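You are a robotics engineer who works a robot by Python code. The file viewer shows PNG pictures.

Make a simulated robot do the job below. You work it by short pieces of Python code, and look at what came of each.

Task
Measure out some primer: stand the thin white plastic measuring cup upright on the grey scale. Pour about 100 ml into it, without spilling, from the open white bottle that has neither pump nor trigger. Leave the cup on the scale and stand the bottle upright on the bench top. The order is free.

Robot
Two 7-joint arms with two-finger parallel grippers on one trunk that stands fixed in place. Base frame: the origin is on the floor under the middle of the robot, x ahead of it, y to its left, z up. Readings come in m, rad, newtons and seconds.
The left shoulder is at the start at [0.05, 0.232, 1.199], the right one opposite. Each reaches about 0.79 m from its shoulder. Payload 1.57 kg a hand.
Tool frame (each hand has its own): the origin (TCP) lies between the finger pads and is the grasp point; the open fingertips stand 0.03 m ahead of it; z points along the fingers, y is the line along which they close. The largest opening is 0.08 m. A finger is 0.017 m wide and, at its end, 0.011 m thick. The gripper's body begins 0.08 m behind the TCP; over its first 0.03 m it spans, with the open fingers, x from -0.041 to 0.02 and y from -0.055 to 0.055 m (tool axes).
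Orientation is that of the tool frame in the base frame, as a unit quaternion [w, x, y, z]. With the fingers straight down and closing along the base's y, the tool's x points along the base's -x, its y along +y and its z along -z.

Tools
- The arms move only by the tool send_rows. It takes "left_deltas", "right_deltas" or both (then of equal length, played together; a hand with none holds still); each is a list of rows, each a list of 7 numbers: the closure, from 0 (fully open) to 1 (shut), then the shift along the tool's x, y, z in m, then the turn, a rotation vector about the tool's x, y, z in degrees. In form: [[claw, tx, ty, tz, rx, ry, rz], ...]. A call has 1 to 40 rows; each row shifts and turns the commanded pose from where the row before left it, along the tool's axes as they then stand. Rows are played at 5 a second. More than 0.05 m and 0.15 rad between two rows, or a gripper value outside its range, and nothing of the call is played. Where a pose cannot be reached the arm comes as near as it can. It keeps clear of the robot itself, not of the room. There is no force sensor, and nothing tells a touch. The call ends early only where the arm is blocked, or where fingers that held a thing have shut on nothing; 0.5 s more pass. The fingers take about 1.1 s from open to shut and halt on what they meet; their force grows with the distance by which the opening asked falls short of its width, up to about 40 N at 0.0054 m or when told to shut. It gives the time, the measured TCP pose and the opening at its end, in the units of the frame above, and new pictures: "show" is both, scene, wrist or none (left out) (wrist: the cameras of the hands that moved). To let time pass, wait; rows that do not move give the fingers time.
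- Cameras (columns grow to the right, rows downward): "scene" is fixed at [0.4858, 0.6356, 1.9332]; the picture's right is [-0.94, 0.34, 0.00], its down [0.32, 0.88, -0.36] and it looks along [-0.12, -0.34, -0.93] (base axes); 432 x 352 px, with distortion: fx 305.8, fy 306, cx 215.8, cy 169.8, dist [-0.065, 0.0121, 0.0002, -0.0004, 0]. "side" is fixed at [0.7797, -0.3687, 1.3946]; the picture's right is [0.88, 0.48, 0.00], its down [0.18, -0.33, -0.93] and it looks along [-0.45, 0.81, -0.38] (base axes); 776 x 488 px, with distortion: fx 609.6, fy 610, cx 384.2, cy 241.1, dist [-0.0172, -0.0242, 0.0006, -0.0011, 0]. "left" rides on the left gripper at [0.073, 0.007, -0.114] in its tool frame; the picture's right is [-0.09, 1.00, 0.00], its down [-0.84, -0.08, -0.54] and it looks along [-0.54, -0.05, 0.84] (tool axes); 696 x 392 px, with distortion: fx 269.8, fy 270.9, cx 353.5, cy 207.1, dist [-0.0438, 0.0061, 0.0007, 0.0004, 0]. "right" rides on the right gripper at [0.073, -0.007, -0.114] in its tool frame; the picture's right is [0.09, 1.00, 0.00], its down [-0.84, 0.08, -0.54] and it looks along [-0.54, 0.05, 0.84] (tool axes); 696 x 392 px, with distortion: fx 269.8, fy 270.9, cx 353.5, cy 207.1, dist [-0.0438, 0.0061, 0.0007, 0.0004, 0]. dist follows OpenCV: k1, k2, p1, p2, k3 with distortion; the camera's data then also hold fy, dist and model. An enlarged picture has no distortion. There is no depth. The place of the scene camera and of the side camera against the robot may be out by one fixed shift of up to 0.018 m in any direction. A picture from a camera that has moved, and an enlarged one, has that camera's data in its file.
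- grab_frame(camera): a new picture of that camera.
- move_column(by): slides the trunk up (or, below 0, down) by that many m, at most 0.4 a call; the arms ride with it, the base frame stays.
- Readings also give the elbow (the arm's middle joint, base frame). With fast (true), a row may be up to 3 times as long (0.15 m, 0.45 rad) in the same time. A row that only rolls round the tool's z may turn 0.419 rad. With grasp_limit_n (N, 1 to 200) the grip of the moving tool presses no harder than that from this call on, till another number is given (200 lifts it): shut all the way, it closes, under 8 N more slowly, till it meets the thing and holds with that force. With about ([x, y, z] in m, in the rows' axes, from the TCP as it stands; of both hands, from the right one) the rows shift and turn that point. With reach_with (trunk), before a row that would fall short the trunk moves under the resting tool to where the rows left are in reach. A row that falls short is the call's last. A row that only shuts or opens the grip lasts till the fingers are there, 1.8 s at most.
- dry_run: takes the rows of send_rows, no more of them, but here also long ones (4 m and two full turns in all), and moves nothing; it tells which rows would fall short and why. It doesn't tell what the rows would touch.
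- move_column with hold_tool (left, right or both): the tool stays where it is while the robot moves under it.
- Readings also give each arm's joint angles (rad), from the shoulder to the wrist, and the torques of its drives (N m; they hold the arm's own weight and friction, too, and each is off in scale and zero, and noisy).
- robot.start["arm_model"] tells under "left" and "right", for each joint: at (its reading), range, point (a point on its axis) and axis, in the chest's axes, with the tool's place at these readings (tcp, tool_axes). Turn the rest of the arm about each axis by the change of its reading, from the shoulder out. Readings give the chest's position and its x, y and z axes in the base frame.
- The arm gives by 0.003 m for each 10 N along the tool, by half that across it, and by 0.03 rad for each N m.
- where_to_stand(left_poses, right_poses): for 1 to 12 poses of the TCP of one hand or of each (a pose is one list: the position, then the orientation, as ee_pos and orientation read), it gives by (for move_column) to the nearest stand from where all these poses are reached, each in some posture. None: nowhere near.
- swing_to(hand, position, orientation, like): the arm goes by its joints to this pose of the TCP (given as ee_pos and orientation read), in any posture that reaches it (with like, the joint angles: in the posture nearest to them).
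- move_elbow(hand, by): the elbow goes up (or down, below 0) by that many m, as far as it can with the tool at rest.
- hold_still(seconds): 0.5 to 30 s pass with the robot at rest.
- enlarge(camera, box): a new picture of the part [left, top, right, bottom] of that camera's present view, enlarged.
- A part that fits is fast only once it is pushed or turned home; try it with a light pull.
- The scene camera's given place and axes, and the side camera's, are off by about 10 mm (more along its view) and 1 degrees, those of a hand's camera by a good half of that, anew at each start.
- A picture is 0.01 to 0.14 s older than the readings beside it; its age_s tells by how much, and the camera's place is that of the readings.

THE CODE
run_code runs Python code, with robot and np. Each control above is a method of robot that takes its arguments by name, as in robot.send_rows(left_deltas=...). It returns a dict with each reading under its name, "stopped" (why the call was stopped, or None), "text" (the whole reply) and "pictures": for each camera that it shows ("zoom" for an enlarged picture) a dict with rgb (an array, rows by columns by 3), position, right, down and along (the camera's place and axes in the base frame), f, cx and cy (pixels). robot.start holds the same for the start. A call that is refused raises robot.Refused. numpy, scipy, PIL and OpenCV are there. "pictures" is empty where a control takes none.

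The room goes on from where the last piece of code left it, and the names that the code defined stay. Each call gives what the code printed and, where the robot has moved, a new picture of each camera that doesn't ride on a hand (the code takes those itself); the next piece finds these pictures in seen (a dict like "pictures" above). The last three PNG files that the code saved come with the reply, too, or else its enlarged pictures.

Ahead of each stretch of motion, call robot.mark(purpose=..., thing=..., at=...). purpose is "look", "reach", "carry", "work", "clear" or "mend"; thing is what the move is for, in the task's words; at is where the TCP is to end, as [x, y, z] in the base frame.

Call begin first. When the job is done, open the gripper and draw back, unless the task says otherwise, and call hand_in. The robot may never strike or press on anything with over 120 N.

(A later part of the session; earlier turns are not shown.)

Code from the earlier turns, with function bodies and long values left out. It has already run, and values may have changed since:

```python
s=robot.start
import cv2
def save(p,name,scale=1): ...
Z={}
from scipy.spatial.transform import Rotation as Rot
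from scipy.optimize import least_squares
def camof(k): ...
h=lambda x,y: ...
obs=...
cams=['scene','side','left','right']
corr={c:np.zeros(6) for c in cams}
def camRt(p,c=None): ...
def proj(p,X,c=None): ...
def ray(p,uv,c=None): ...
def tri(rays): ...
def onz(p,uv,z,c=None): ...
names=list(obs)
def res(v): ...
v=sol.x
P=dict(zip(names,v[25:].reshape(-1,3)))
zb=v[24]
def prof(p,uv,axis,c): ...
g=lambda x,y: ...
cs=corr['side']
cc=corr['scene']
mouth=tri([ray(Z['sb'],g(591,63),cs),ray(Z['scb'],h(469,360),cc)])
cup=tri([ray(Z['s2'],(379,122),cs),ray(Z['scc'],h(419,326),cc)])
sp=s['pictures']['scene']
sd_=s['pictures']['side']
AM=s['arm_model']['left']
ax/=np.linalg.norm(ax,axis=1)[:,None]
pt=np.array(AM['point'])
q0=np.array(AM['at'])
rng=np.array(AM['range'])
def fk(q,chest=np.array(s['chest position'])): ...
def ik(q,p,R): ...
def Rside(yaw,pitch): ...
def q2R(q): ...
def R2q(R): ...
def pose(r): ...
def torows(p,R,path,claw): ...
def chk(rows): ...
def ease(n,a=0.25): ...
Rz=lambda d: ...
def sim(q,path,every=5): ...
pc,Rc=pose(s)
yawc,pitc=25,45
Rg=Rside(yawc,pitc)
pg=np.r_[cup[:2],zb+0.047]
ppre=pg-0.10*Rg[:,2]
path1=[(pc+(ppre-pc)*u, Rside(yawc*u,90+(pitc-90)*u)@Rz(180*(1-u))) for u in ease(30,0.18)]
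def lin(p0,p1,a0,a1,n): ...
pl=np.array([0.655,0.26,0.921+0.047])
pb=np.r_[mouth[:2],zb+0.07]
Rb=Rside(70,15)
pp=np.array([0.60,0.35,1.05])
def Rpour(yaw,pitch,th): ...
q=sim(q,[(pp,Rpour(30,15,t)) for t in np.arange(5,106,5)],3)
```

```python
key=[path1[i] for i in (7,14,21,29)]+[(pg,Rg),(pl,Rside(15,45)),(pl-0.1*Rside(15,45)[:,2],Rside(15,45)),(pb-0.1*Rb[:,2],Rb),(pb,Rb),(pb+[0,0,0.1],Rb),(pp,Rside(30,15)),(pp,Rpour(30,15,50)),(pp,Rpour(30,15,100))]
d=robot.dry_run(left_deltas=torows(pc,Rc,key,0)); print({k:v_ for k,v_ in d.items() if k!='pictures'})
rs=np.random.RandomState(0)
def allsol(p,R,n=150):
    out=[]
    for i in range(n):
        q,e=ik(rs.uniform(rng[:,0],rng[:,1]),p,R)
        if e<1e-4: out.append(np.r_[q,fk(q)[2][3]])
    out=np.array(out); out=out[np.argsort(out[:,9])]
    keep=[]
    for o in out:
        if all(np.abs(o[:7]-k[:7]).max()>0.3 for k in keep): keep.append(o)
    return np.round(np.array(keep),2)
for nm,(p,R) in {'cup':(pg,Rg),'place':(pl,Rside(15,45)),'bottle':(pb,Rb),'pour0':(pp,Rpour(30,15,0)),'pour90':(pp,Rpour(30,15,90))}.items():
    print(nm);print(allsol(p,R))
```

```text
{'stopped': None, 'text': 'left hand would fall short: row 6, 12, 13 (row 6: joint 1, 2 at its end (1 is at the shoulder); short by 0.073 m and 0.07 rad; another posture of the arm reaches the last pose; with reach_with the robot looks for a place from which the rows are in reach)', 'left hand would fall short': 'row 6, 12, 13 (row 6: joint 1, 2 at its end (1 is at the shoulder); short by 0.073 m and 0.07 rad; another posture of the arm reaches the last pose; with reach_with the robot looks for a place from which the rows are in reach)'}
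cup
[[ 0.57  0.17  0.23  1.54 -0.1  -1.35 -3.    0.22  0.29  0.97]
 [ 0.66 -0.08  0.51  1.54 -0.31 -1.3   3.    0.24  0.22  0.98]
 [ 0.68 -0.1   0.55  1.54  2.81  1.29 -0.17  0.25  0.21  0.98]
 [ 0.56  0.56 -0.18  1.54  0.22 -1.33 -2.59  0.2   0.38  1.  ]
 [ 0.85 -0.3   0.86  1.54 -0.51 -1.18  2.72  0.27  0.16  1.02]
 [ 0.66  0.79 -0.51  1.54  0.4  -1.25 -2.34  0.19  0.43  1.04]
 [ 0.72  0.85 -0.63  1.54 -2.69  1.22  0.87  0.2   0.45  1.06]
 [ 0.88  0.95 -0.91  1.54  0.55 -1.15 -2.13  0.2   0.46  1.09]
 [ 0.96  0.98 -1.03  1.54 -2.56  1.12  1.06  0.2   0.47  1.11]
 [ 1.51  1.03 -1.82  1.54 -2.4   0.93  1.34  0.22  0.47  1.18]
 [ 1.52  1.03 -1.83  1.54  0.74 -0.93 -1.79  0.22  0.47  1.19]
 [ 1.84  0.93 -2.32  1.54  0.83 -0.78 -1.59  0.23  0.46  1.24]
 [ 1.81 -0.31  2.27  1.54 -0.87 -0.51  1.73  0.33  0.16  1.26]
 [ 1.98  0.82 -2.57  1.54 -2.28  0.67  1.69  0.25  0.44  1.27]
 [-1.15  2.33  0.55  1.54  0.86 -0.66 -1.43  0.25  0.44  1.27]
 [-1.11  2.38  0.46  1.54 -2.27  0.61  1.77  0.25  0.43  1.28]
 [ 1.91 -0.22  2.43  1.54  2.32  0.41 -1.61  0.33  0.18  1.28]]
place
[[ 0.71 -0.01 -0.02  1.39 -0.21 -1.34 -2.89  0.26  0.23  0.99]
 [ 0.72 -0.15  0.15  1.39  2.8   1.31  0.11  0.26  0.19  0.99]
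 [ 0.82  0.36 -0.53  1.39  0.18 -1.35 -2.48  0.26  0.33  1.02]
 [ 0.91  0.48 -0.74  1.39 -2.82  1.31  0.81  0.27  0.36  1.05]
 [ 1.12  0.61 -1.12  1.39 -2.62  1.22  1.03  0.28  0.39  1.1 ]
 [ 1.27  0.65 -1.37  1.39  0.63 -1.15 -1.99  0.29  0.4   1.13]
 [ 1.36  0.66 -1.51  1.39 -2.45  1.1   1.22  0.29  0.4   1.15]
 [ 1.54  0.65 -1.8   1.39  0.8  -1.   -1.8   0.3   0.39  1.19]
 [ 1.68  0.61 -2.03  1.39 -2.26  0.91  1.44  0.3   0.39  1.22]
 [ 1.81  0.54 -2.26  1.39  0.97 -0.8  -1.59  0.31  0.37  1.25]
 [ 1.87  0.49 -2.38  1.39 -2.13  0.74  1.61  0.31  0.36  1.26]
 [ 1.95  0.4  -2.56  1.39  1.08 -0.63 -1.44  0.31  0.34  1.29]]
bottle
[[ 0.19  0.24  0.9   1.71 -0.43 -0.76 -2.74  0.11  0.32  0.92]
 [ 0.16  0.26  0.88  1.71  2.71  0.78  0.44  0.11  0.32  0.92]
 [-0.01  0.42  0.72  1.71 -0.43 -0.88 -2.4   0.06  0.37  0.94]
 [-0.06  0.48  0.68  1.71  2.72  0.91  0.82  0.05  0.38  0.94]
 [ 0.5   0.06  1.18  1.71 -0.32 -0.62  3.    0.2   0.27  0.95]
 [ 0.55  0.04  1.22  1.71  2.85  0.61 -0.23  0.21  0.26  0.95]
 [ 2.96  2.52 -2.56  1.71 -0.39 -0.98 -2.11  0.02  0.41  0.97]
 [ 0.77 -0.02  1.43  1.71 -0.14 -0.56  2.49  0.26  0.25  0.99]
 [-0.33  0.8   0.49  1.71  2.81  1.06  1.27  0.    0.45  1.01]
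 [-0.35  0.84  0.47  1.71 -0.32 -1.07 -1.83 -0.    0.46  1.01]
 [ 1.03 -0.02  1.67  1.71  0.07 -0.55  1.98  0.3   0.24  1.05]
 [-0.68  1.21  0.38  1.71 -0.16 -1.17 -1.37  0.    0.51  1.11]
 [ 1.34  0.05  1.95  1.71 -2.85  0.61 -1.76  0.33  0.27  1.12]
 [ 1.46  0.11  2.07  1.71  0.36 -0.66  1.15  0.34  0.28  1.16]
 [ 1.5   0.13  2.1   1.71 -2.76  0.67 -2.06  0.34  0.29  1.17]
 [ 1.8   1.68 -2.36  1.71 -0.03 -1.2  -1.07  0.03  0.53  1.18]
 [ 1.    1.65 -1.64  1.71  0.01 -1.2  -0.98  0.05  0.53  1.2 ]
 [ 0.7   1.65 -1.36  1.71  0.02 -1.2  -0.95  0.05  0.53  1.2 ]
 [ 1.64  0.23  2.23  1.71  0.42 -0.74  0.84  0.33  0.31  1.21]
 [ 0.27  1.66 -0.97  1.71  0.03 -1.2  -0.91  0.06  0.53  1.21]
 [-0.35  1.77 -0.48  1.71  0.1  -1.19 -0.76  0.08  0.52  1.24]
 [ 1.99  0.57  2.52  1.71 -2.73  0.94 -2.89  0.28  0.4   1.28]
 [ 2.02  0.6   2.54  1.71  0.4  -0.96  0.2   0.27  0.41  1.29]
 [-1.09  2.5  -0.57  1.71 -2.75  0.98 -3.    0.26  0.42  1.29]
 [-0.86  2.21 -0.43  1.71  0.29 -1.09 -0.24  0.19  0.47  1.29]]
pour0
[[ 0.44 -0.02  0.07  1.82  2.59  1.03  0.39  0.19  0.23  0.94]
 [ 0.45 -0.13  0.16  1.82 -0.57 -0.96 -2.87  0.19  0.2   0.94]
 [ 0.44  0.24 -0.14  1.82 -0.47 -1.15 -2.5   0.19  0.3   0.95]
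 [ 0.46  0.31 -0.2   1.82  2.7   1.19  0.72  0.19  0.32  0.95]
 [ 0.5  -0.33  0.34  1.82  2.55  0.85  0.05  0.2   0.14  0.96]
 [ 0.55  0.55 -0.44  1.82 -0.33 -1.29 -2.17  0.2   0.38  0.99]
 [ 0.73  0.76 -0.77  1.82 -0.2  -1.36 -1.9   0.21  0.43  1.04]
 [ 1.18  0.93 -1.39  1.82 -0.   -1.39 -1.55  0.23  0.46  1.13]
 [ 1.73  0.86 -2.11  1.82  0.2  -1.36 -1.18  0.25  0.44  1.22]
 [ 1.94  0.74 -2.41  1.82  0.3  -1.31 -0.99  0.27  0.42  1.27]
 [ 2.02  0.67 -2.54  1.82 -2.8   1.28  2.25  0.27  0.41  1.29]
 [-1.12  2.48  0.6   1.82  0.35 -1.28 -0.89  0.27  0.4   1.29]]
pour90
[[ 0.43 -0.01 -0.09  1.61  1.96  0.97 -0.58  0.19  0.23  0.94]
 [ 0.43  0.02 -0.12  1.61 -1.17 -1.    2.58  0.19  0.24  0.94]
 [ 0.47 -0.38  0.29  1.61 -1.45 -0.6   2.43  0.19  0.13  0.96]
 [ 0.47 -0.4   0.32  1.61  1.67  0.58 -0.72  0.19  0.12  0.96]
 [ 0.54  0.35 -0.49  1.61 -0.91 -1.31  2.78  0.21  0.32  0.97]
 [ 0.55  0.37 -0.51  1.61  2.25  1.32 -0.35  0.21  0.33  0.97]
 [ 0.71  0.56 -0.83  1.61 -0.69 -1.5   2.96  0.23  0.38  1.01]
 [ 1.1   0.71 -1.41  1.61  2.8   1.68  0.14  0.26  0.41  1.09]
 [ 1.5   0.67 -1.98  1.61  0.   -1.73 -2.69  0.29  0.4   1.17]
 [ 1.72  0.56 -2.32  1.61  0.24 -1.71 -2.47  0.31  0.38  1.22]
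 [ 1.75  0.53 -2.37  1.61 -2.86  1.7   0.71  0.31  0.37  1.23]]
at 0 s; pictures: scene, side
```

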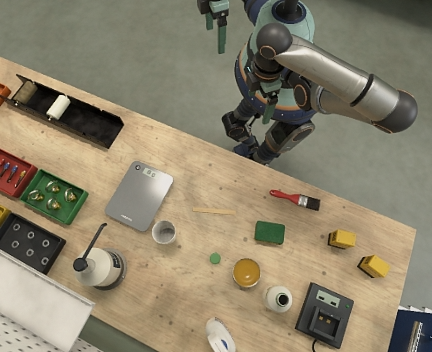

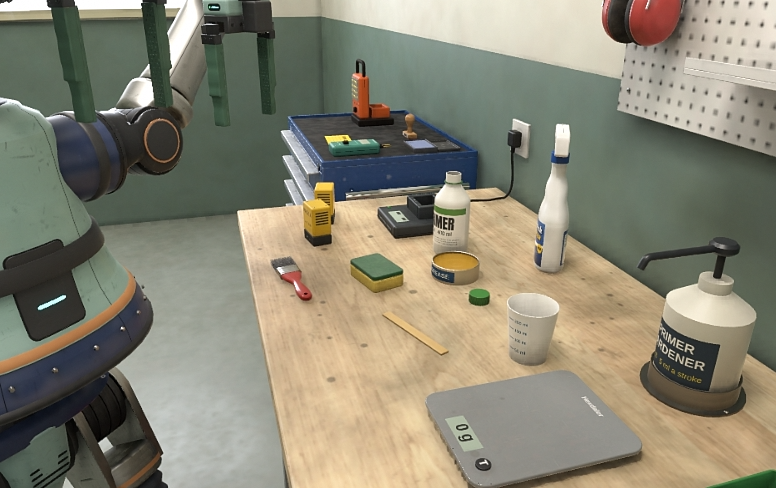

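```python
yawc,pitc=25,40
Rg=Rside(yawc,pitc); pg=np.r_[cup[:2],zb+0.047]; ppre=pg-0.125*Rg[:,2]
for like in ([1.5,1.1,-1.8,1.9,0.7,-1.0,-1.7],[1.8,1.1,-2.1,1.9,0.7,-1.0,-1.7]):
    qa,e=ik(np.array(like),ppre,Rg); print(qa,e,ppre)
    for u in np.linspace(0,1,11):
        f=fk(q0+(qa-q0)*u); print(round(u,1),np.round(f[0],3),np.round(f[1][:,2],2),'elb',np.round(f[2][3],2),'wr',np.round(f[2][5],2))
    q=qa
    print('grasp');q=sim(q,lin(ppre,pg,(25,40),(25,40),5))
    print('place');q=sim(q,lin(pg,pl,(25,40),(15,40),5))
    print('back');q=sim(q,lin(pl,pl-0.1*Rside(15,40)[:,2],(15,40),(15,40),5))
    Rb=Rside(65,15)
    print('bottle');q=sim(q,lin(pl-0.1*Rside(15,40)[:,2],pb-0.1*Rb[:,2],(15,40),(65,15),15))
    q=sim(q,lin(pb-0.1*Rb[:,2],pb,(65,15),(65,15),5))
    print('carry');q=sim(q,lin(pb,pp,(65,15),(20,15),10))
    print('pour');q=sim(q,[(pp,Rpour(20,15,t)) for t in np.arange(5,106,5)],3)
# bottle volume against tilt
H=0.166
ph=np.array([0,0.002,0.108,0.114,0.122,0.1435,0.166]);pr=np.array([0.033,0.0358,0.0358,0.0345,0.031,0.0153,0.0152])
gx,gy,gz=np.meshgrid(np.arange(-0.0355,0.036,0.001),np.arange(-0.0355,0.036,0.001),np.arange(0.0025,H,0.001),indexing='ij')
ins=np.hypot(gx,gy)<np.interp(gz,ph,pr)-0.0013
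bx,bz=gx[ins],gz[ins]
def Vmax(th): t=np.radians(th); return np.sum(-(bx-0.014)*np.sin(t)+(bz-H)*np.cos(t)<0)/1000
print([(t,round(Vmax(t))) for t in range(0,111,5)])
```

```text
[ 1.6333  1.2528 -1.7604  2.0822  0.6483 -1.2593 -1.6729] 7.268911739897099e-07 [0.511  0.3783 1.0311]
0.0 [0.24  0.251 1.275] [ 0. -0. -1.] elb [0.04 0.44 1.41] wr [0.24 0.25 1.48]
0.1 [0.271 0.228 1.279] [ 0.13 -0.4  -0.91] elb [0.02 0.46 1.38] wr [0.24 0.31 1.47]
0.2 [0.311 0.22  1.305] [ 0.3  -0.69 -0.65] elb [0.   0.48 1.35] wr [0.25 0.37 1.44]
0.3 [0.355 0.236 1.338] [ 0.48 -0.81 -0.32] elb [0.   0.5  1.31] wr [0.25 0.41 1.41]
0.4 [0.403 0.272 1.36 ] [ 0.65 -0.76 -0.01] elb [0.01 0.51 1.28] wr [0.27 0.43 1.36]
0.5 [0.451 0.318 1.354] [ 0.8  -0.58  0.17] elb [0.02 0.52 1.25] wr [0.28 0.44 1.32]
0.6 [0.497 0.357 1.316] [ 0.92 -0.36  0.19] elb [0.04 0.53 1.22] wr [0.31 0.43 1.28]
0.7 [0.534 0.377 1.251] [ 0.99 -0.16  0.05] elb [0.07 0.53 1.2 ] wr [0.33 0.41 1.24]
0.8 [0.551 0.379 1.171] [ 0.98  0.   -0.19] elb [0.1  0.52 1.19] wr [0.35 0.38 1.21]
0.9 [0.544 0.375 1.093] [ 0.88  0.15 -0.45] elb [0.13 0.52 1.19] wr [0.36 0.34 1.19]
1.0 [0.511 0.378 1.031] [ 0.69  0.32 -0.64] elb [0.16 0.51 1.2 ] wr [0.37 0.31 1.17]
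grasp
4 [ 1.48  1.04 -1.82  1.59  0.58 -0.92 -1.68] 0.0 elb [0.21 0.48 1.18] wr [0.45 0.35 1.09]
place
4 [ 1.5   0.67 -1.78  1.45  0.64 -1.01 -1.7 ] 0.0 elb [0.29 0.4  1.18] wr [0.5  0.22 1.1 ]
back
4 [ 1.63  0.81 -1.75  1.86  0.69 -1.27 -1.63] 0.0 elb [0.27 0.43 1.21] wr [0.43 0.2  1.17]
bottle
4 [ 1.59  1.17 -1.83  2.17  0.42 -1.44 -1.41] 0.0 elb [0.18 0.5  1.2 ] wr [0.35 0.27 1.14]
9 [ 1.49  1.63 -1.95  2.3   0.06 -1.46 -1.24] 0.0 elb [0.05 0.53 1.19] wr [0.26 0.37 1.09]
14 [ 1.42  1.85 -2.03  2.15 -0.12 -1.39 -1.08] 0.0 elb [-0.02  0.52  1.2 ] wr [0.22 0.45 1.05]
4 [ 1.43  1.71 -2.05  1.73 -0.09 -1.1  -1.01] 0.0 elb [0.03 0.53 1.19] wr [0.26 0.54 1.03]
carry
4 [ 1.5   1.47 -1.97  2.   -0.07 -1.24 -1.2 ] 0.0 elb [0.1  0.52 1.19] wr [0.32 0.4  1.07]
9 [ 1.57  1.02 -1.89  1.87  0.06 -1.16 -1.34] 0.0 elb [0.22 0.47 1.19] wr [0.41 0.28 1.1 ]
pour
2 [ 1.61  0.97 -1.96  1.86  0.09 -1.25 -1.56] 0.0 elb [0.23 0.46 1.2 ] wr [0.41 0.27 1.1 ]
5 [ 1.65  0.91 -2.02  1.83  0.1  -1.34 -1.76] 0.0 elb [0.24 0.45 1.21] wr [0.42 0.26 1.1 ]
8 [ 1.68  0.85 -2.09  1.81  0.1  -1.42 -1.95] 0.0 elb [0.26 0.44 1.21] wr [0.42 0.24 1.09]
11 [ 1.7   0.79 -2.17  1.78  0.09 -1.48 -2.13] 0.0 elb [0.27 0.43 1.22] wr [0.43 0.24 1.08]
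14 [ 1.73  0.73 -2.25  1.75  0.08 -1.54 -2.3 ] 0.0 elb [0.28 0.42 1.22] wr [0.43 0.23 1.06]
17 [ 1.74  0.67 -2.34  1.73  0.06 -1.59 -2.47] 0.0 elb [0.29 0.4  1.23] wr [0.43 0.23 1.05]
20 [ 1.76  0.62 -2.43  1.7   0.05 -1.62 -2.64] 0.0 elb [0.29 0.39 1.23] wr [0.43 0.23 1.04]
[ 1.8961  1.222  -2.0653  2.0822  0.6739 -1.2017 -1.5944] 2.2233851140065282e-07 [0.511  0.3783 1.0311]
0.0 [0.24  0.251 1.275] [ 0. -0. -1.] elb [0.04 0.44 1.41] wr [0.24 0.25 1.48]
0.1 [0.269 0.233 1.279] [ 0.13 -0.4  -0.91] elb [0.01 0.46 1.38] wr [0.24 0.32 1.47]
0.2 [0.308 0.229 1.304] [ 0.31 -0.7  -0.65] elb [-0.    0.49  1.34] wr [0.24 0.38 1.44]
0.3 [0.352 0.246 1.335] [ 0.49 -0.82 -0.31] elb [-0.01  0.5   1.3 ] wr [0.25 0.42 1.4 ]
0.4 [0.4   0.281 1.353] [ 0.65 -0.76 -0.  ] elb [0.   0.52 1.27] wr [0.26 0.44 1.35]
0.5 [0.45  0.321 1.343] [ 0.79 -0.59  0.17] elb [0.02 0.52 1.24] wr [0.28 0.45 1.31]
0.6 [0.498 0.349 1.303] [ 0.9  -0.39  0.18] elb [0.04 0.53 1.21] wr [0.31 0.43 1.27]
0.7 [0.536 0.359 1.237] [ 0.98 -0.22  0.03] elb [0.08 0.53 1.2 ] wr [0.33 0.4  1.23]
0.8 [0.554 0.356 1.16 ] [ 0.97 -0.07 -0.22] elb [0.11 0.52 1.2 ] wr [0.35 0.37 1.2 ]
0.9 [0.545 0.357 1.085] [ 0.88  0.1  -0.47] elb [0.14 0.51 1.21] wr [0.36 0.34 1.18]
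1.0 [0.511 0.378 1.031] [ 0.69  0.32 -0.64] elb [0.16 0.5  1.23] wr [0.37 0.31 1.17]
grasp
4 [ 1.68  1.   -2.11  1.59  0.61 -0.86 -1.55] 0.0 elb [0.22 0.47 1.21] wr [0.45 0.35 1.09]
place
4 [ 1.66  0.62 -2.04  1.45  0.72 -0.92 -1.57] 0.0 elb [0.3  0.39 1.21] wr [0.5  0.22 1.1 ]
back
4 [ 1.83  0.76 -2.01  1.86  0.76 -1.17 -1.51] 0.0 elb [0.27 0.42 1.25] wr [0.43 0.2  1.17]
bottle
4 [ 1.85  1.12 -2.13  2.17  0.46 -1.38 -1.3 ] 0.0 elb [0.19 0.49 1.23] wr [0.35 0.27 1.14]
9 [ 1.82  1.65 -2.27  2.3   0.05 -1.46 -1.27] 0.0 elb [0.05 0.53 1.18] wr [0.26 0.37 1.09]
14 [ 1.77  1.93 -2.28  2.15 -0.16 -1.37 -1.22] 0.0 elb [-0.04  0.51  1.17] wr [0.22 0.45 1.05]
4 [ 1.8   1.75 -2.35  1.73 -0.11 -1.1  -1.09] 0.0 elb [0.02 0.52 1.18] wr [0.26 0.54 1.03]
carry
4 [ 1.83  1.44 -2.33  2.   -0.06 -1.25 -1.16] 0.0 elb [0.1  0.52 1.2 ] wr [0.32 0.4  1.07]
9 [ 1.82  0.95 -2.22  1.87  0.1  -1.15 -1.17] 0.0 elb [0.23 0.46 1.23] wr [0.41 0.28 1.1 ]
pour
2 [ 1.86  0.88 -2.29  1.86  0.15 -1.23 -1.37] 0.0 elb [0.24 0.45 1.24] wr [0.41 0.27 1.1 ]
5 [ 1.89  0.8  -2.35  1.83  0.19 -1.31 -1.56] 0.0 elb [0.26 0.43 1.25] wr [0.42 0.26 1.1 ]
8 [ 1.91  0.72 -2.42  1.81  0.22 -1.38 -1.73] 0.0 elb [0.27 0.42 1.26] wr [0.42 0.24 1.09]
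11 [ 1.92  0.63 -2.5   1.78  0.24 -1.45 -1.9 ] 0.0 elb [0.28 0.4  1.27] wr [0.43 0.24 1.08]
14 [ 1.92  0.56 -2.57  1.75  0.26 -1.5  -2.07] 0.0 elb [0.29 0.38 1.27] wr [0.43 0.23 1.06]
17 [ 1.87  0.54 -2.57  1.73  0.21 -1.56 -2.3 ] 0.0 elb [0.3  0.37 1.26] wr [0.43 0.23 1.05]
20 [ 1.83  0.54 -2.57  1.7   0.14 -1.61 -2.53] 0.0 elb [0.3  0.37 1.25] wr [0.43 0.23 1.04]
[(0, 488), (5, 488), (10, 487), (15, 486), (20, 485), (25, 484), (30, 483), (35, 482), (40, 481), (45, 480), (50, 474), (55, 464), (60, 450), (65, 428), (70, 395), (75, 340), (80, 266), (85, 188), (90, 114), (95, 50), (100, 14), (105, 3), (110, 0)]
at 0 s; pictures: none, as the robot has not moved
```

```python
robot.mark(purpose='reach',thing='thin white plastic measuring cup',at=[float(a) for a in pg])
r=robot.swing_to(hand='left',position=[float(a) for a in ppre],orientation=[float(a) for a in R2q(Rg)],like=[1.6333,1.2528,-1.7604,2.0822,0.6483,-1.2593,-1.6729])
print(r['text'])
W1=robot.grab_frame(camera='left')['pictures']['left']; save(W1,'w1.png',2)
```

```text
clock: 4.6
left_ee_pos: [0.5101, 0.3775, 1.0313]
left_orientation: [-0.092, 0.885, 0.195, 0.413]
left_finger_gap: 0.0799
left_joint angles: [1.566, 1.258, -1.686, 2.089, 0.635, -1.274, -1.688]
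left_joint torques: [8.87, 0.08, 5.47, 0.23, -0.65, 0.15, -0.09]
left_elbow: [0.1587, 0.5072, 1.1979]
right_ee_pos: [0.2816, 0.0344, 1.3216]
right_orientation: [0.0, 0.0, 1.0, 0.001]
right_finger_gap: 0.0799
right_joint angles: [2.405, 0.045, -1.391, 1.3, 2.37, -1.922, 1.485]
right_joint torques: [7.84, 3.62, 2.98, -3.15, 0.04, 0.03, -0.08]
right_elbow: [0.2438, -0.2255, 1.421]
trunk travel left (down, up): [-0.368, 0.075]
chest position: [-0.001, -0.0002, 1.1988]
chest axes: [[1.0, 0.0, 0.0001], [0.0, 1.0, 0.0], [-0.0001, 0.0, 1.0]]
at 5 s; pictures: scene, side, w1.png
```

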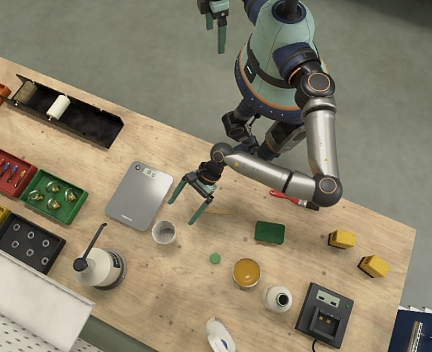

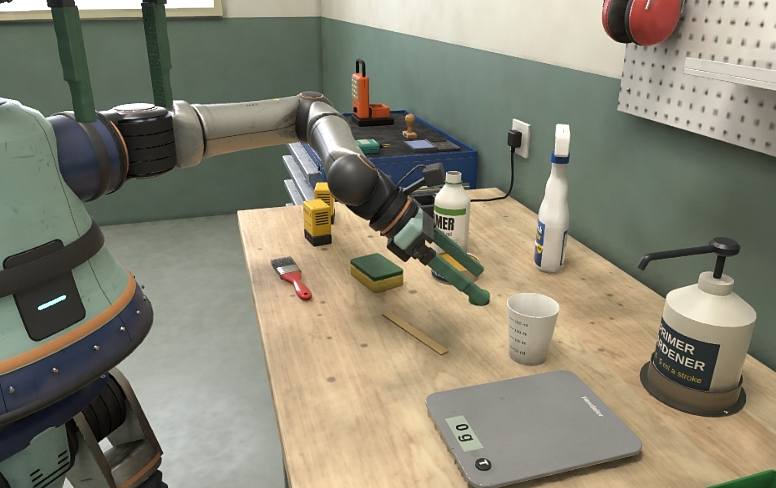

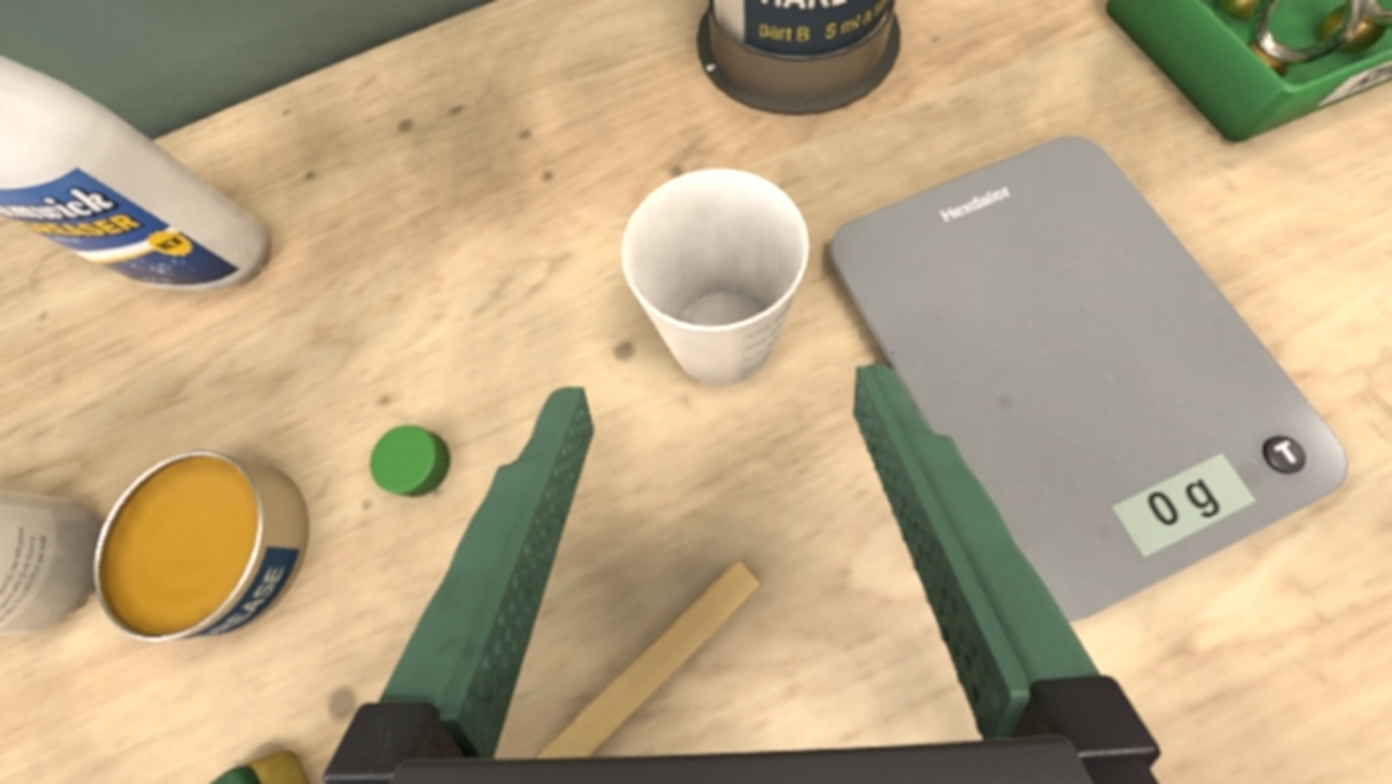

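```python
Z['lw1']=W1
for n,uv in {'T':(1286,454),'d1':(1255,498),'d2':(1224,454),'d3':(1144,557),'d4':(1112,506),'cap':(405,460),'tin':(180,543),'st1':(751,572),'cuprim':(716,246),'k5':(343,703)}.items():
    print(n,proj(W1,P[n],corr['left'])-h(*uv)); obs[n]['lw1']=h(*uv)
Z['sf']=robot.enlarge(camera='side',box=[420,240,570,340])['pictures']['zoom']
Z['scf']=robot.enlarge(camera='scene',box=[145,185,225,250])['pictures']['zoom']
Z['lf']=robot.enlarge(camera='left',box=[240,75,480,225])['pictures']['zoom']
def overlay(p,c,ptsl,name,scale=1):
    im=cv2.resize(p['rgb'],None,fx=scale,fy=scale,interpolation=cv2.INTER_CUBIC)
    for pts_ in ptsl:
        uv=(proj(p,np.array(pts_),c)+0.5)*scale-0.5
        for a in uv.reshape(-1,2):
            if np.abs(a).max()<5000: cv2.circle(im,(int(round(a[0])),int(round(a[1]))),1,(255,0,0),-1)
    save(im,name)
def circ(c,r_,n=40): a=np.linspace(0,2*np.pi,n,endpoint=False); return np.array(c)+r_*np.c_[np.cos(a),np.sin(a),0*a]
p1_,R1_=pose(r); pose1=(p1_,R1_)
tips=[p1_+R1_@np.array([0,y,0.03]) for y in(-0.04,0.04)]
L=[tips,circ(cup,0.0368),circ([cup[0],cup[1],zb],0.028)]
overlay(Z['sf'],corr['side'],L,'a.png',1.5);overlay(Z['scf'],corr['scene'],L,'b.png',2);overlay(Z['lf'],corr['left'],L,'c.png',2)
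```

```text
T [ 2.0694 -3.784 ]
d1 [ 2.6705 -2.8076]
d2 [ 1.1378 -4.259 ]
d3 [ 1.8574 -4.1451]
d4 [ 1.5942 -3.687 ]
cap [-3.0684 -4.283 ]
tin [-4.0206 -4.3536]
st1 [-1.2363 -3.766 ]
cuprim [-4.5924 -4.6971]
k5 [-4.5814 -1.7169]
at 5 s; pictures: a.png, b.png, c.png
```

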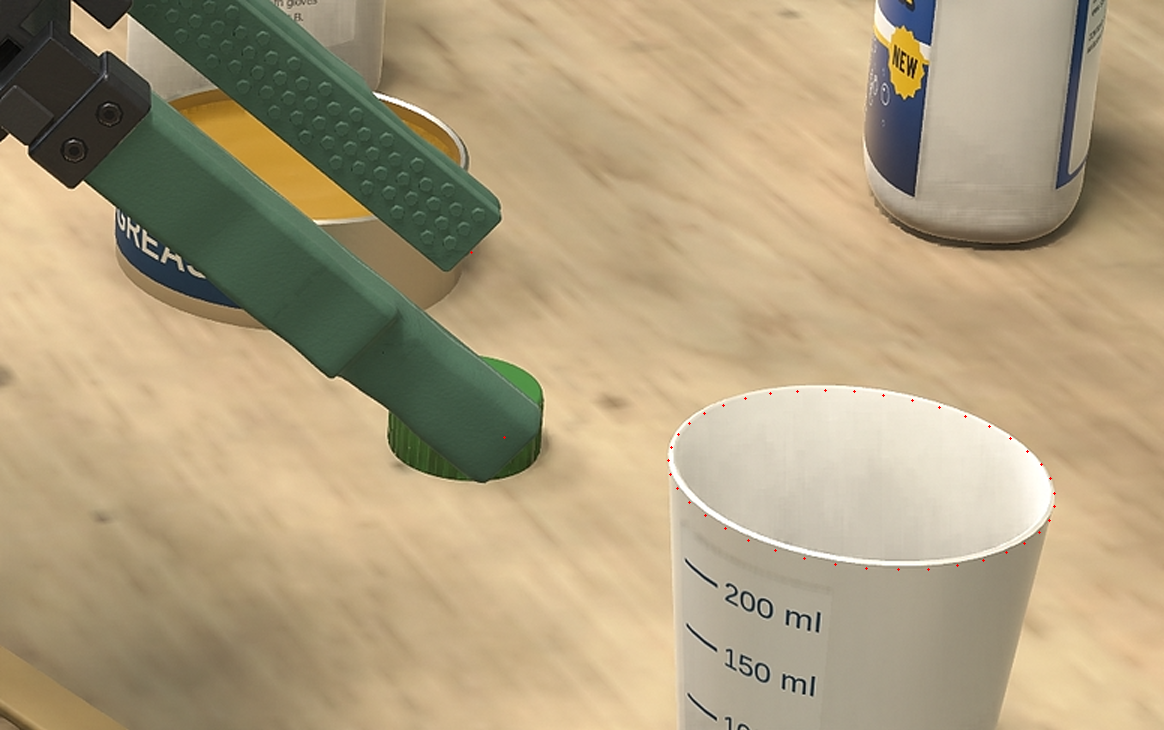

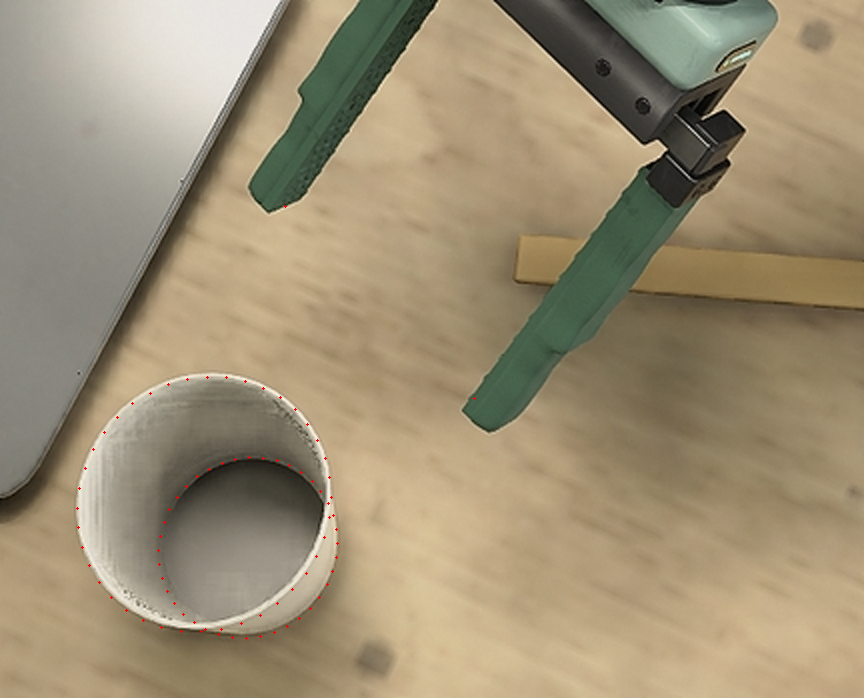

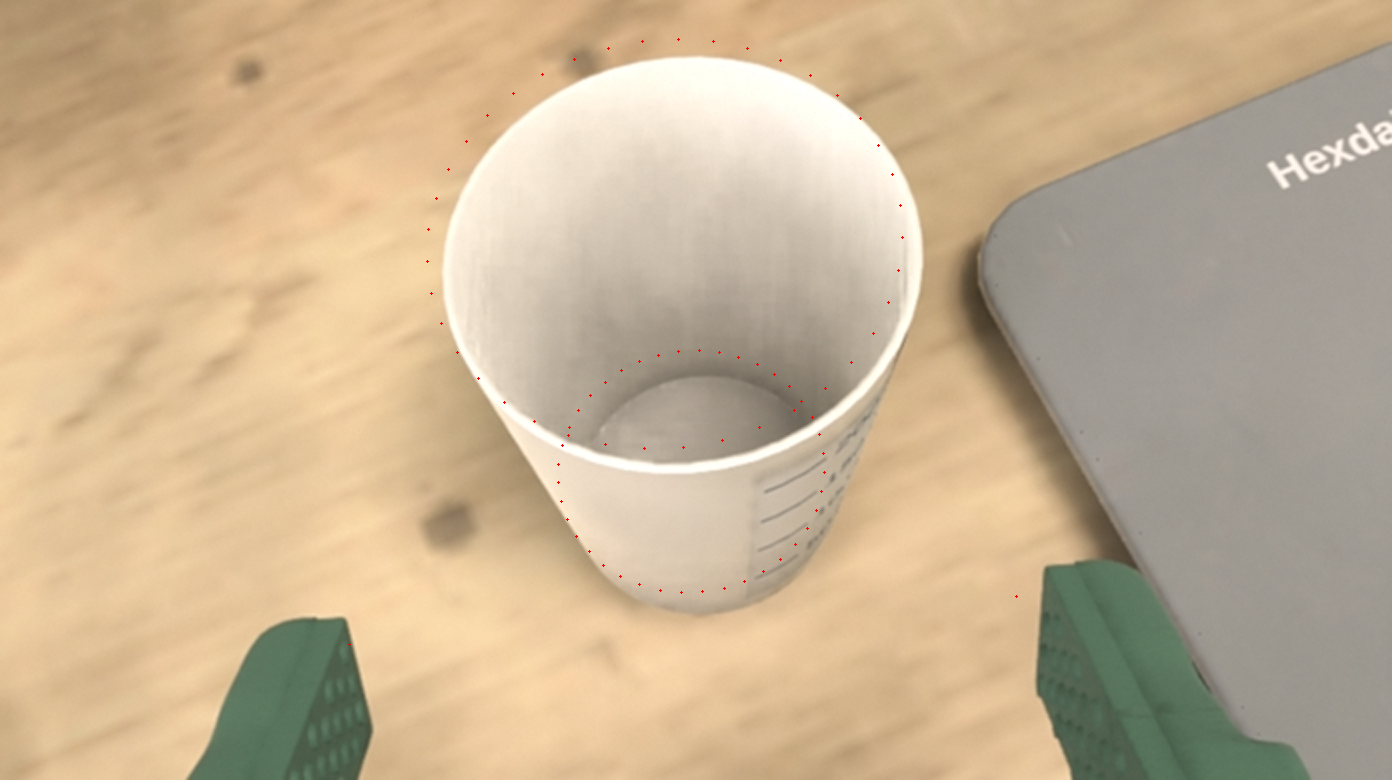

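```python
fixed=[('lf',tips[0],h(359,676),3),('lf',tips[1],h(1040,630),3),('sf',tips[0],g(478,243),3),('scf',tips[1],h(283,207),1.5)]
obs['cuprim']['scc']=h(419,326); obs['mouth']['sb']=g(591,63); obs['mouth']['scb']=h(469,360)
def BA():
    global P,zb,names
    names=list(obs)
    X0=np.array([tri([ray(Z[k],uv,corr[camof(k)]) for k,uv in obs[n].items()]) for n in names])
    def res2(v):
        C={c:v[6*i:6*i+6] for i,c in enumerate(cams)}; r=list(res(v))
        for k,X,uv,sg in fixed: r+=list((proj(Z[k],X,C[camof(k)])-uv)/sg)
        return np.array(r)
    sol=least_squares(res2,np.r_[np.concatenate([corr[c] for c in cams]),zb,X0.ravel()],loss='soft_l1',f_scale=2);v=sol.x
    for i,c in enumerate(cams): corr[c]=v[6*i:6*i+6]; print(c,corr[c])
    zb=v[24];print('bench',zb,'rms',np.sqrt(np.mean(sol.fun**2)),sol.fun[-2*len(fixed):])
    P=dict(zip(names,v[25:].reshape(-1,3)))
    for n in ['T','d1','d2','d3','d4','mouth','tin','cuprim']: print(n,P[n])
BA()
print('cup in tool',R1_.T@(np.r_[P['cuprim'][:2],zb+0.047]-p1_))
print('scale',[onz(Z['sc1'],uv,P['d2'][2],corr['scene']) for uv in [(153,23),(254,66),(183,205),(77,157)]])
L=[tips,circ(P['cuprim'],0.0368),circ([P['cuprim'][0],P['cuprim'][1],zb],0.028)]
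overlay(Z['lf'],corr['left'],L,'c.png',2)
```

```text
scene [-0.0066 -0.0082 -0.0058 -0.0062 -0.008   0.0086]
side [ 0.0096 -0.005   0.0007  0.0009 -0.0028 -0.0007]
left [-0.0037 -0.0116 -0.0073 -0.0012 -0.0023 -0.0104]
right [-0.0043  0.0018  0.0046 -0.0055 -0.0045  0.0084]
bench 0.8995705086158275 rms 0.6578571802848119 [ 1.3184 -0.5475 -1.4462 -0.371  -0.9338 -0.4175  0.9014 -0.247 ]
T [0.6265 0.1507 0.92  ]
d1 [0.6012 0.1597 0.918 ]
d2 [0.6178 0.1759 0.9179]
d3 [0.5585 0.2021 0.918 ]
d4 [0.5752 0.219  0.9178]
mouth [0.3423 0.7214 1.0674]
tin [0.3942 0.6227 0.9274]
cuprim [0.5985 0.4186 0.9825]
cup in tool [-0.0024  0.0001  0.1291]
scale [array([0.6332, 0.1134, 0.9179]), array([0.5126, 0.2306, 0.9179]), array([0.6631, 0.3884, 0.9179]), array([0.7841, 0.273 , 0.9179])]
at 5 s; pictures: c.png
```

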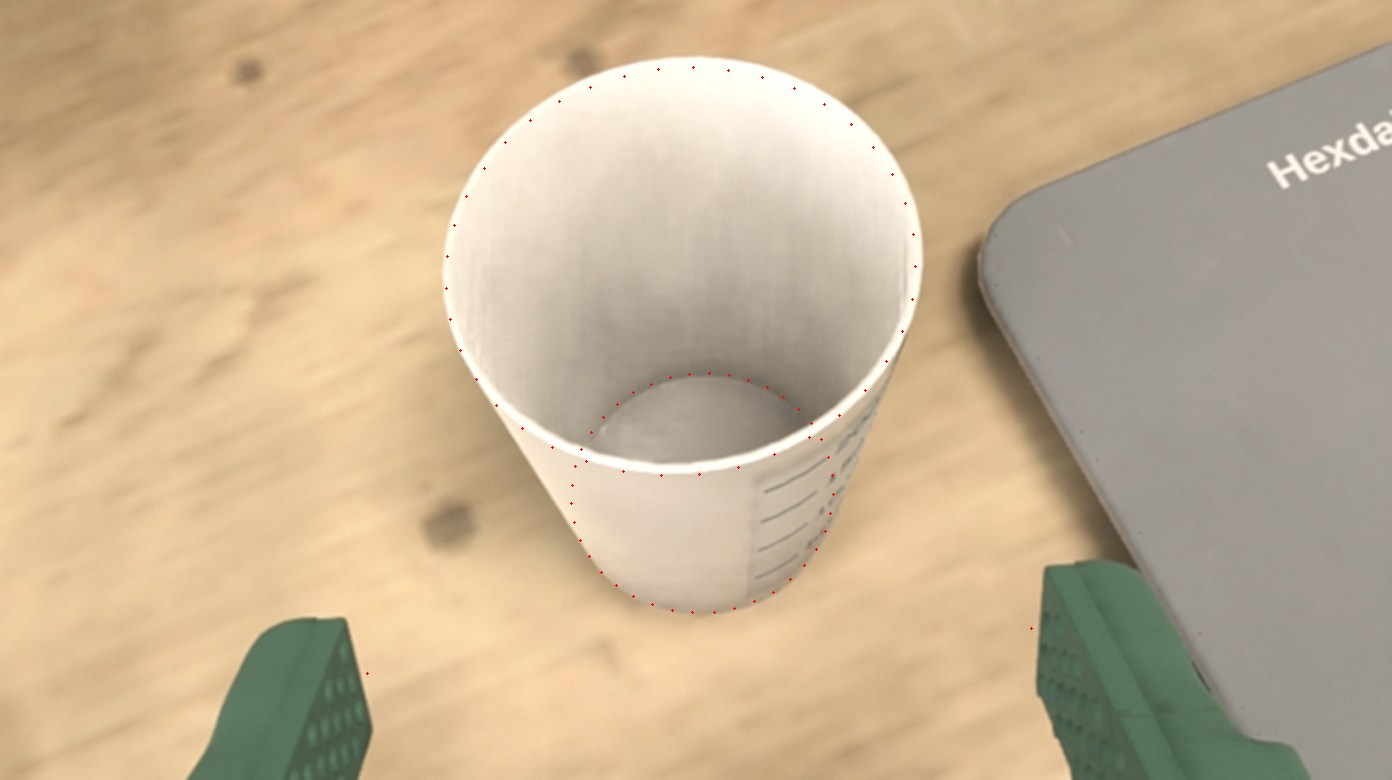

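```python
cup=P['cuprim'].copy(); mouth=P['mouth'].copy(); zs=P['d2'][2]
pg=np.r_[cup[:2],zb+0.050]
cmd=[p1_,R1_]
def brief(r):
    p,R=pose(r)
    print('t',r['clock'],'stop',r['stopped'],'p',p,'err',p-cmd[0],np.degrees(Rot.from_matrix(cmd[1].T@R).as_rotvec()),'gap',r['left_finger_gap'],'\n q',r['left_joint angles'],'tau',r['left_joint torques'],'elb',r['left_elbow'],'chest',r['chest position'])
def go(path,claw,**kw):
    global r
    rows=torows(cmd[0],cmd[1],path,claw)
    r=robot.send_rows(left_deltas=rows,**kw)
    cmd[0],cmd[1]=path[-1]
    brief(r)
    if r['stopped']: print(r['text']); raise RuntimeError('stopped')
    return r
def slerp(R0,R1,u): return R0@Rot.from_rotvec(u*Rot.from_matrix(R0.T@R1).as_rotvec()).as_matrix()
def seg(p0,R0,p1,R1,n,a=0.35): return [(p0+(p1-p0)*u,slerp(R0,R1,u)) for u in ease(n,a)]
path=seg(*cmd,pg,Rg,9)+[(pg,Rg)]*2
go(path,[0]*10+[1],grasp_limit_n=3)
W=robot.grab_frame(camera='left')['pictures']['left']; save(W,'w.png',2)
z=robot.enlarge(camera='side',box=[450,270,610,380])['pictures']['zoom'];save(z,'a.png')
```

```text
t 8.6 stop None p [0.599  0.4203 0.9502] err [0.0005 0.0017 0.0006] [-0.0979 -0.1111 -0.1444] gap 0.0661 
 q [1.449, 1.047, -1.772, 1.583, 0.586, -0.93, -1.703] tau [11.78, 0.65, 5.28, -0.07, -0.58, 0.16, -0.06] elb [0.2133, 0.4779, 1.1697] chest [-0.0003, 0.0001, 1.1968]
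at 9 s; pictures: scene, side, w.png, a.png
```

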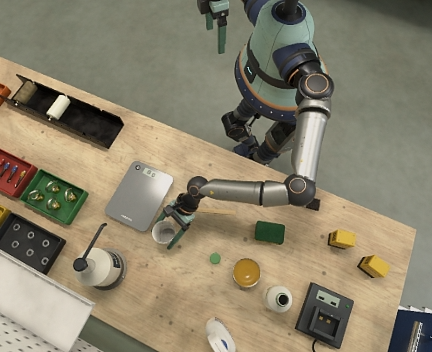

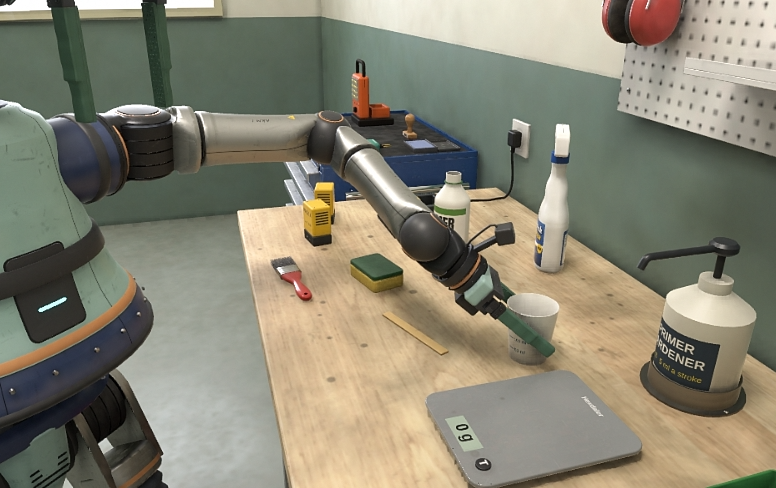

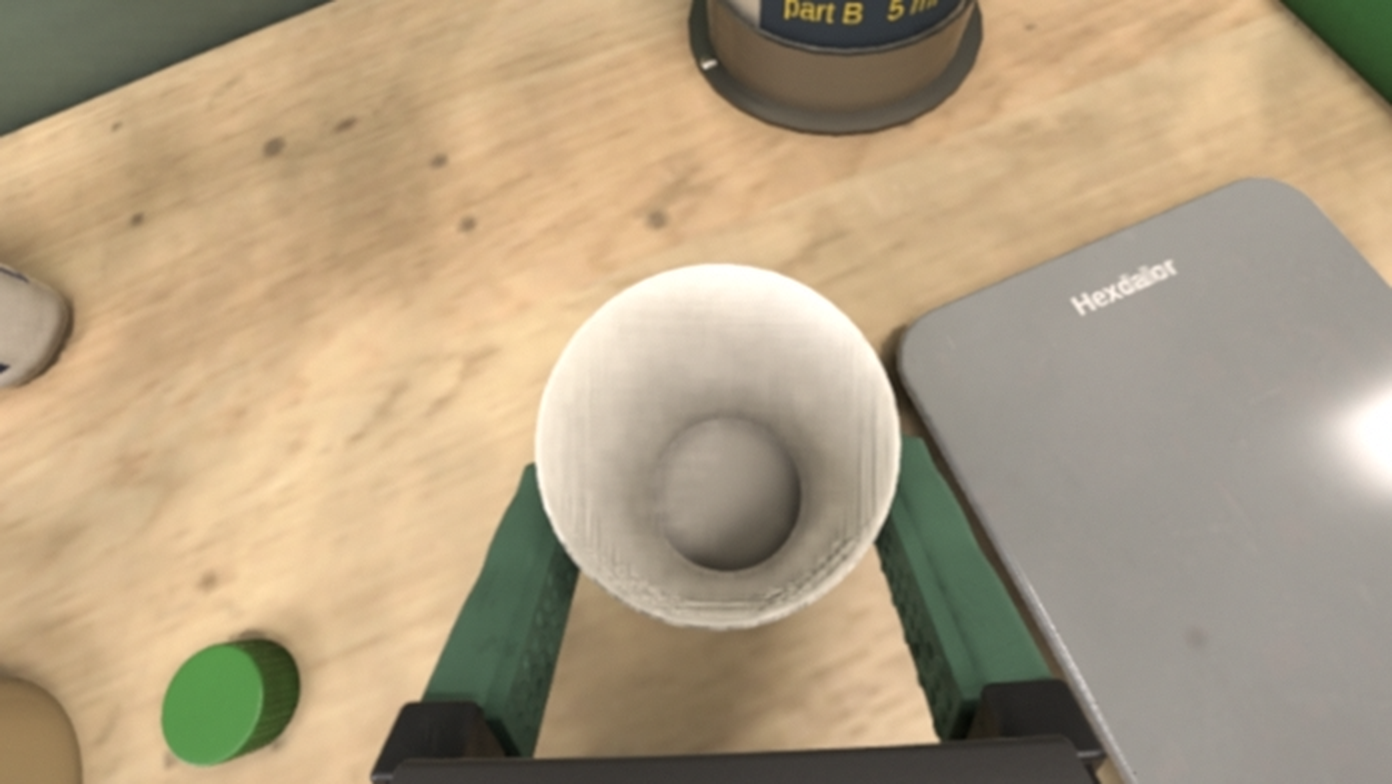

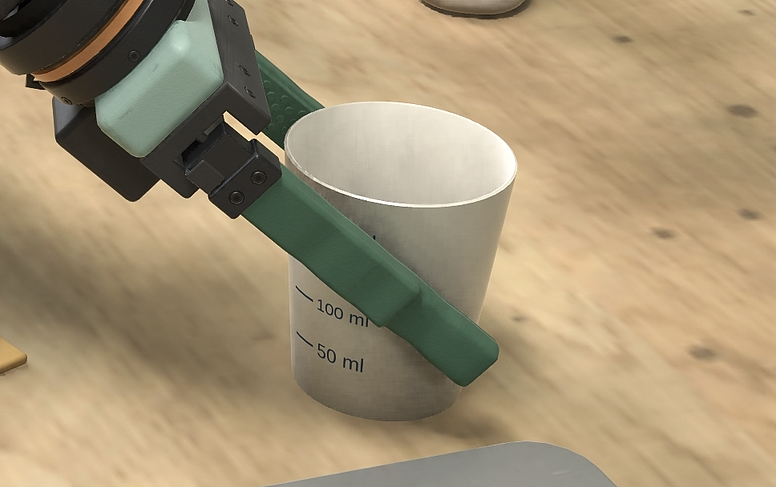

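```python
# rows run on from the commanded pose: correct the book-keeping
cmd[0],cmd[1]=ppre+Rg@(R1_.T@(pg-p1_)),Rg@R1_.T@Rg
from scipy.special import comb
def bez(ctrl,n,a=0.3):
    ctrl=np.array(ctrl,float);m=len(ctrl)-1;t=np.linspace(0,1,600)
    B=np.array([comb(m,i)*t**i*(1-t)**(m-i) for i in range(m+1)]).T@ctrl
    sl=np.r_[0,np.cumsum(np.linalg.norm(np.diff(B,axis=0),axis=1))];u=ease(n,a)
    return np.array([np.interp(u*sl[-1],sl,B[:,k]) for k in range(3)]).T,u
def sstep(u,a=0,b=1): x=np.clip((u-a)/(b-a),0,1); return x*x*(3-2*x)
pa,Ra=cmd
pl=np.array([0.653,0.258,pa[2]+(zs-zb)]); Rl=Rz(-5)@Ra
up=np.array([0,0,1.])
B,u=bez([pa,pa+0.085*up,pl+0.07*up,pl],15,0.45)
path=[(b,slerp(Ra,Rl,sstep(w,0.1,0.85))) for b,w in zip(B,u)]
print(np.round(B,3))
robot.mark(purpose='carry',thing='thin white plastic measuring cup',at=[float(a) for a in pl])
go(path,1)
W=robot.grab_frame(camera='left')['pictures']['left']; save(W,'w.png',2)
z=robot.enlarge(camera='side',box=[410,320,660,488])['pictures']['zoom'];save(z,'a.png',1.5)
```

```text
[[0.599 0.419 0.952]
 [0.6   0.419 0.96 ]
 [0.601 0.415 0.972]
 [0.603 0.407 0.986]
 [0.608 0.393 0.999]
 [0.614 0.375 1.009]
 [0.621 0.354 1.015]
 [0.628 0.333 1.017]
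 [0.635 0.311 1.015]
 [0.642 0.291 1.01 ]
 [0.647 0.275 1.001]
 [0.651 0.264 0.989]
 [0.653 0.259 0.978]
 [0.653 0.258 0.97 ]
 [0.653 0.258 0.968]]
t 12.0 stop None p [0.6528 0.2582 0.9675] err [-0.0002  0.0002 -0.0002] [ 0.0534  0.2851 -0.1872] gap 0.0668 
 q [1.456, 0.634, -1.723, 1.436, 0.599, -1.115, -1.644] tau [14.51, 0.49, 4.95, 0.12, -0.75, 0.02, -0.02] elb [0.2971, 0.3928, 1.1655] chest [-0.0007, -0.0006, 1.2001]
at 12 s; pictures: scene, side, w.png, a.png
```

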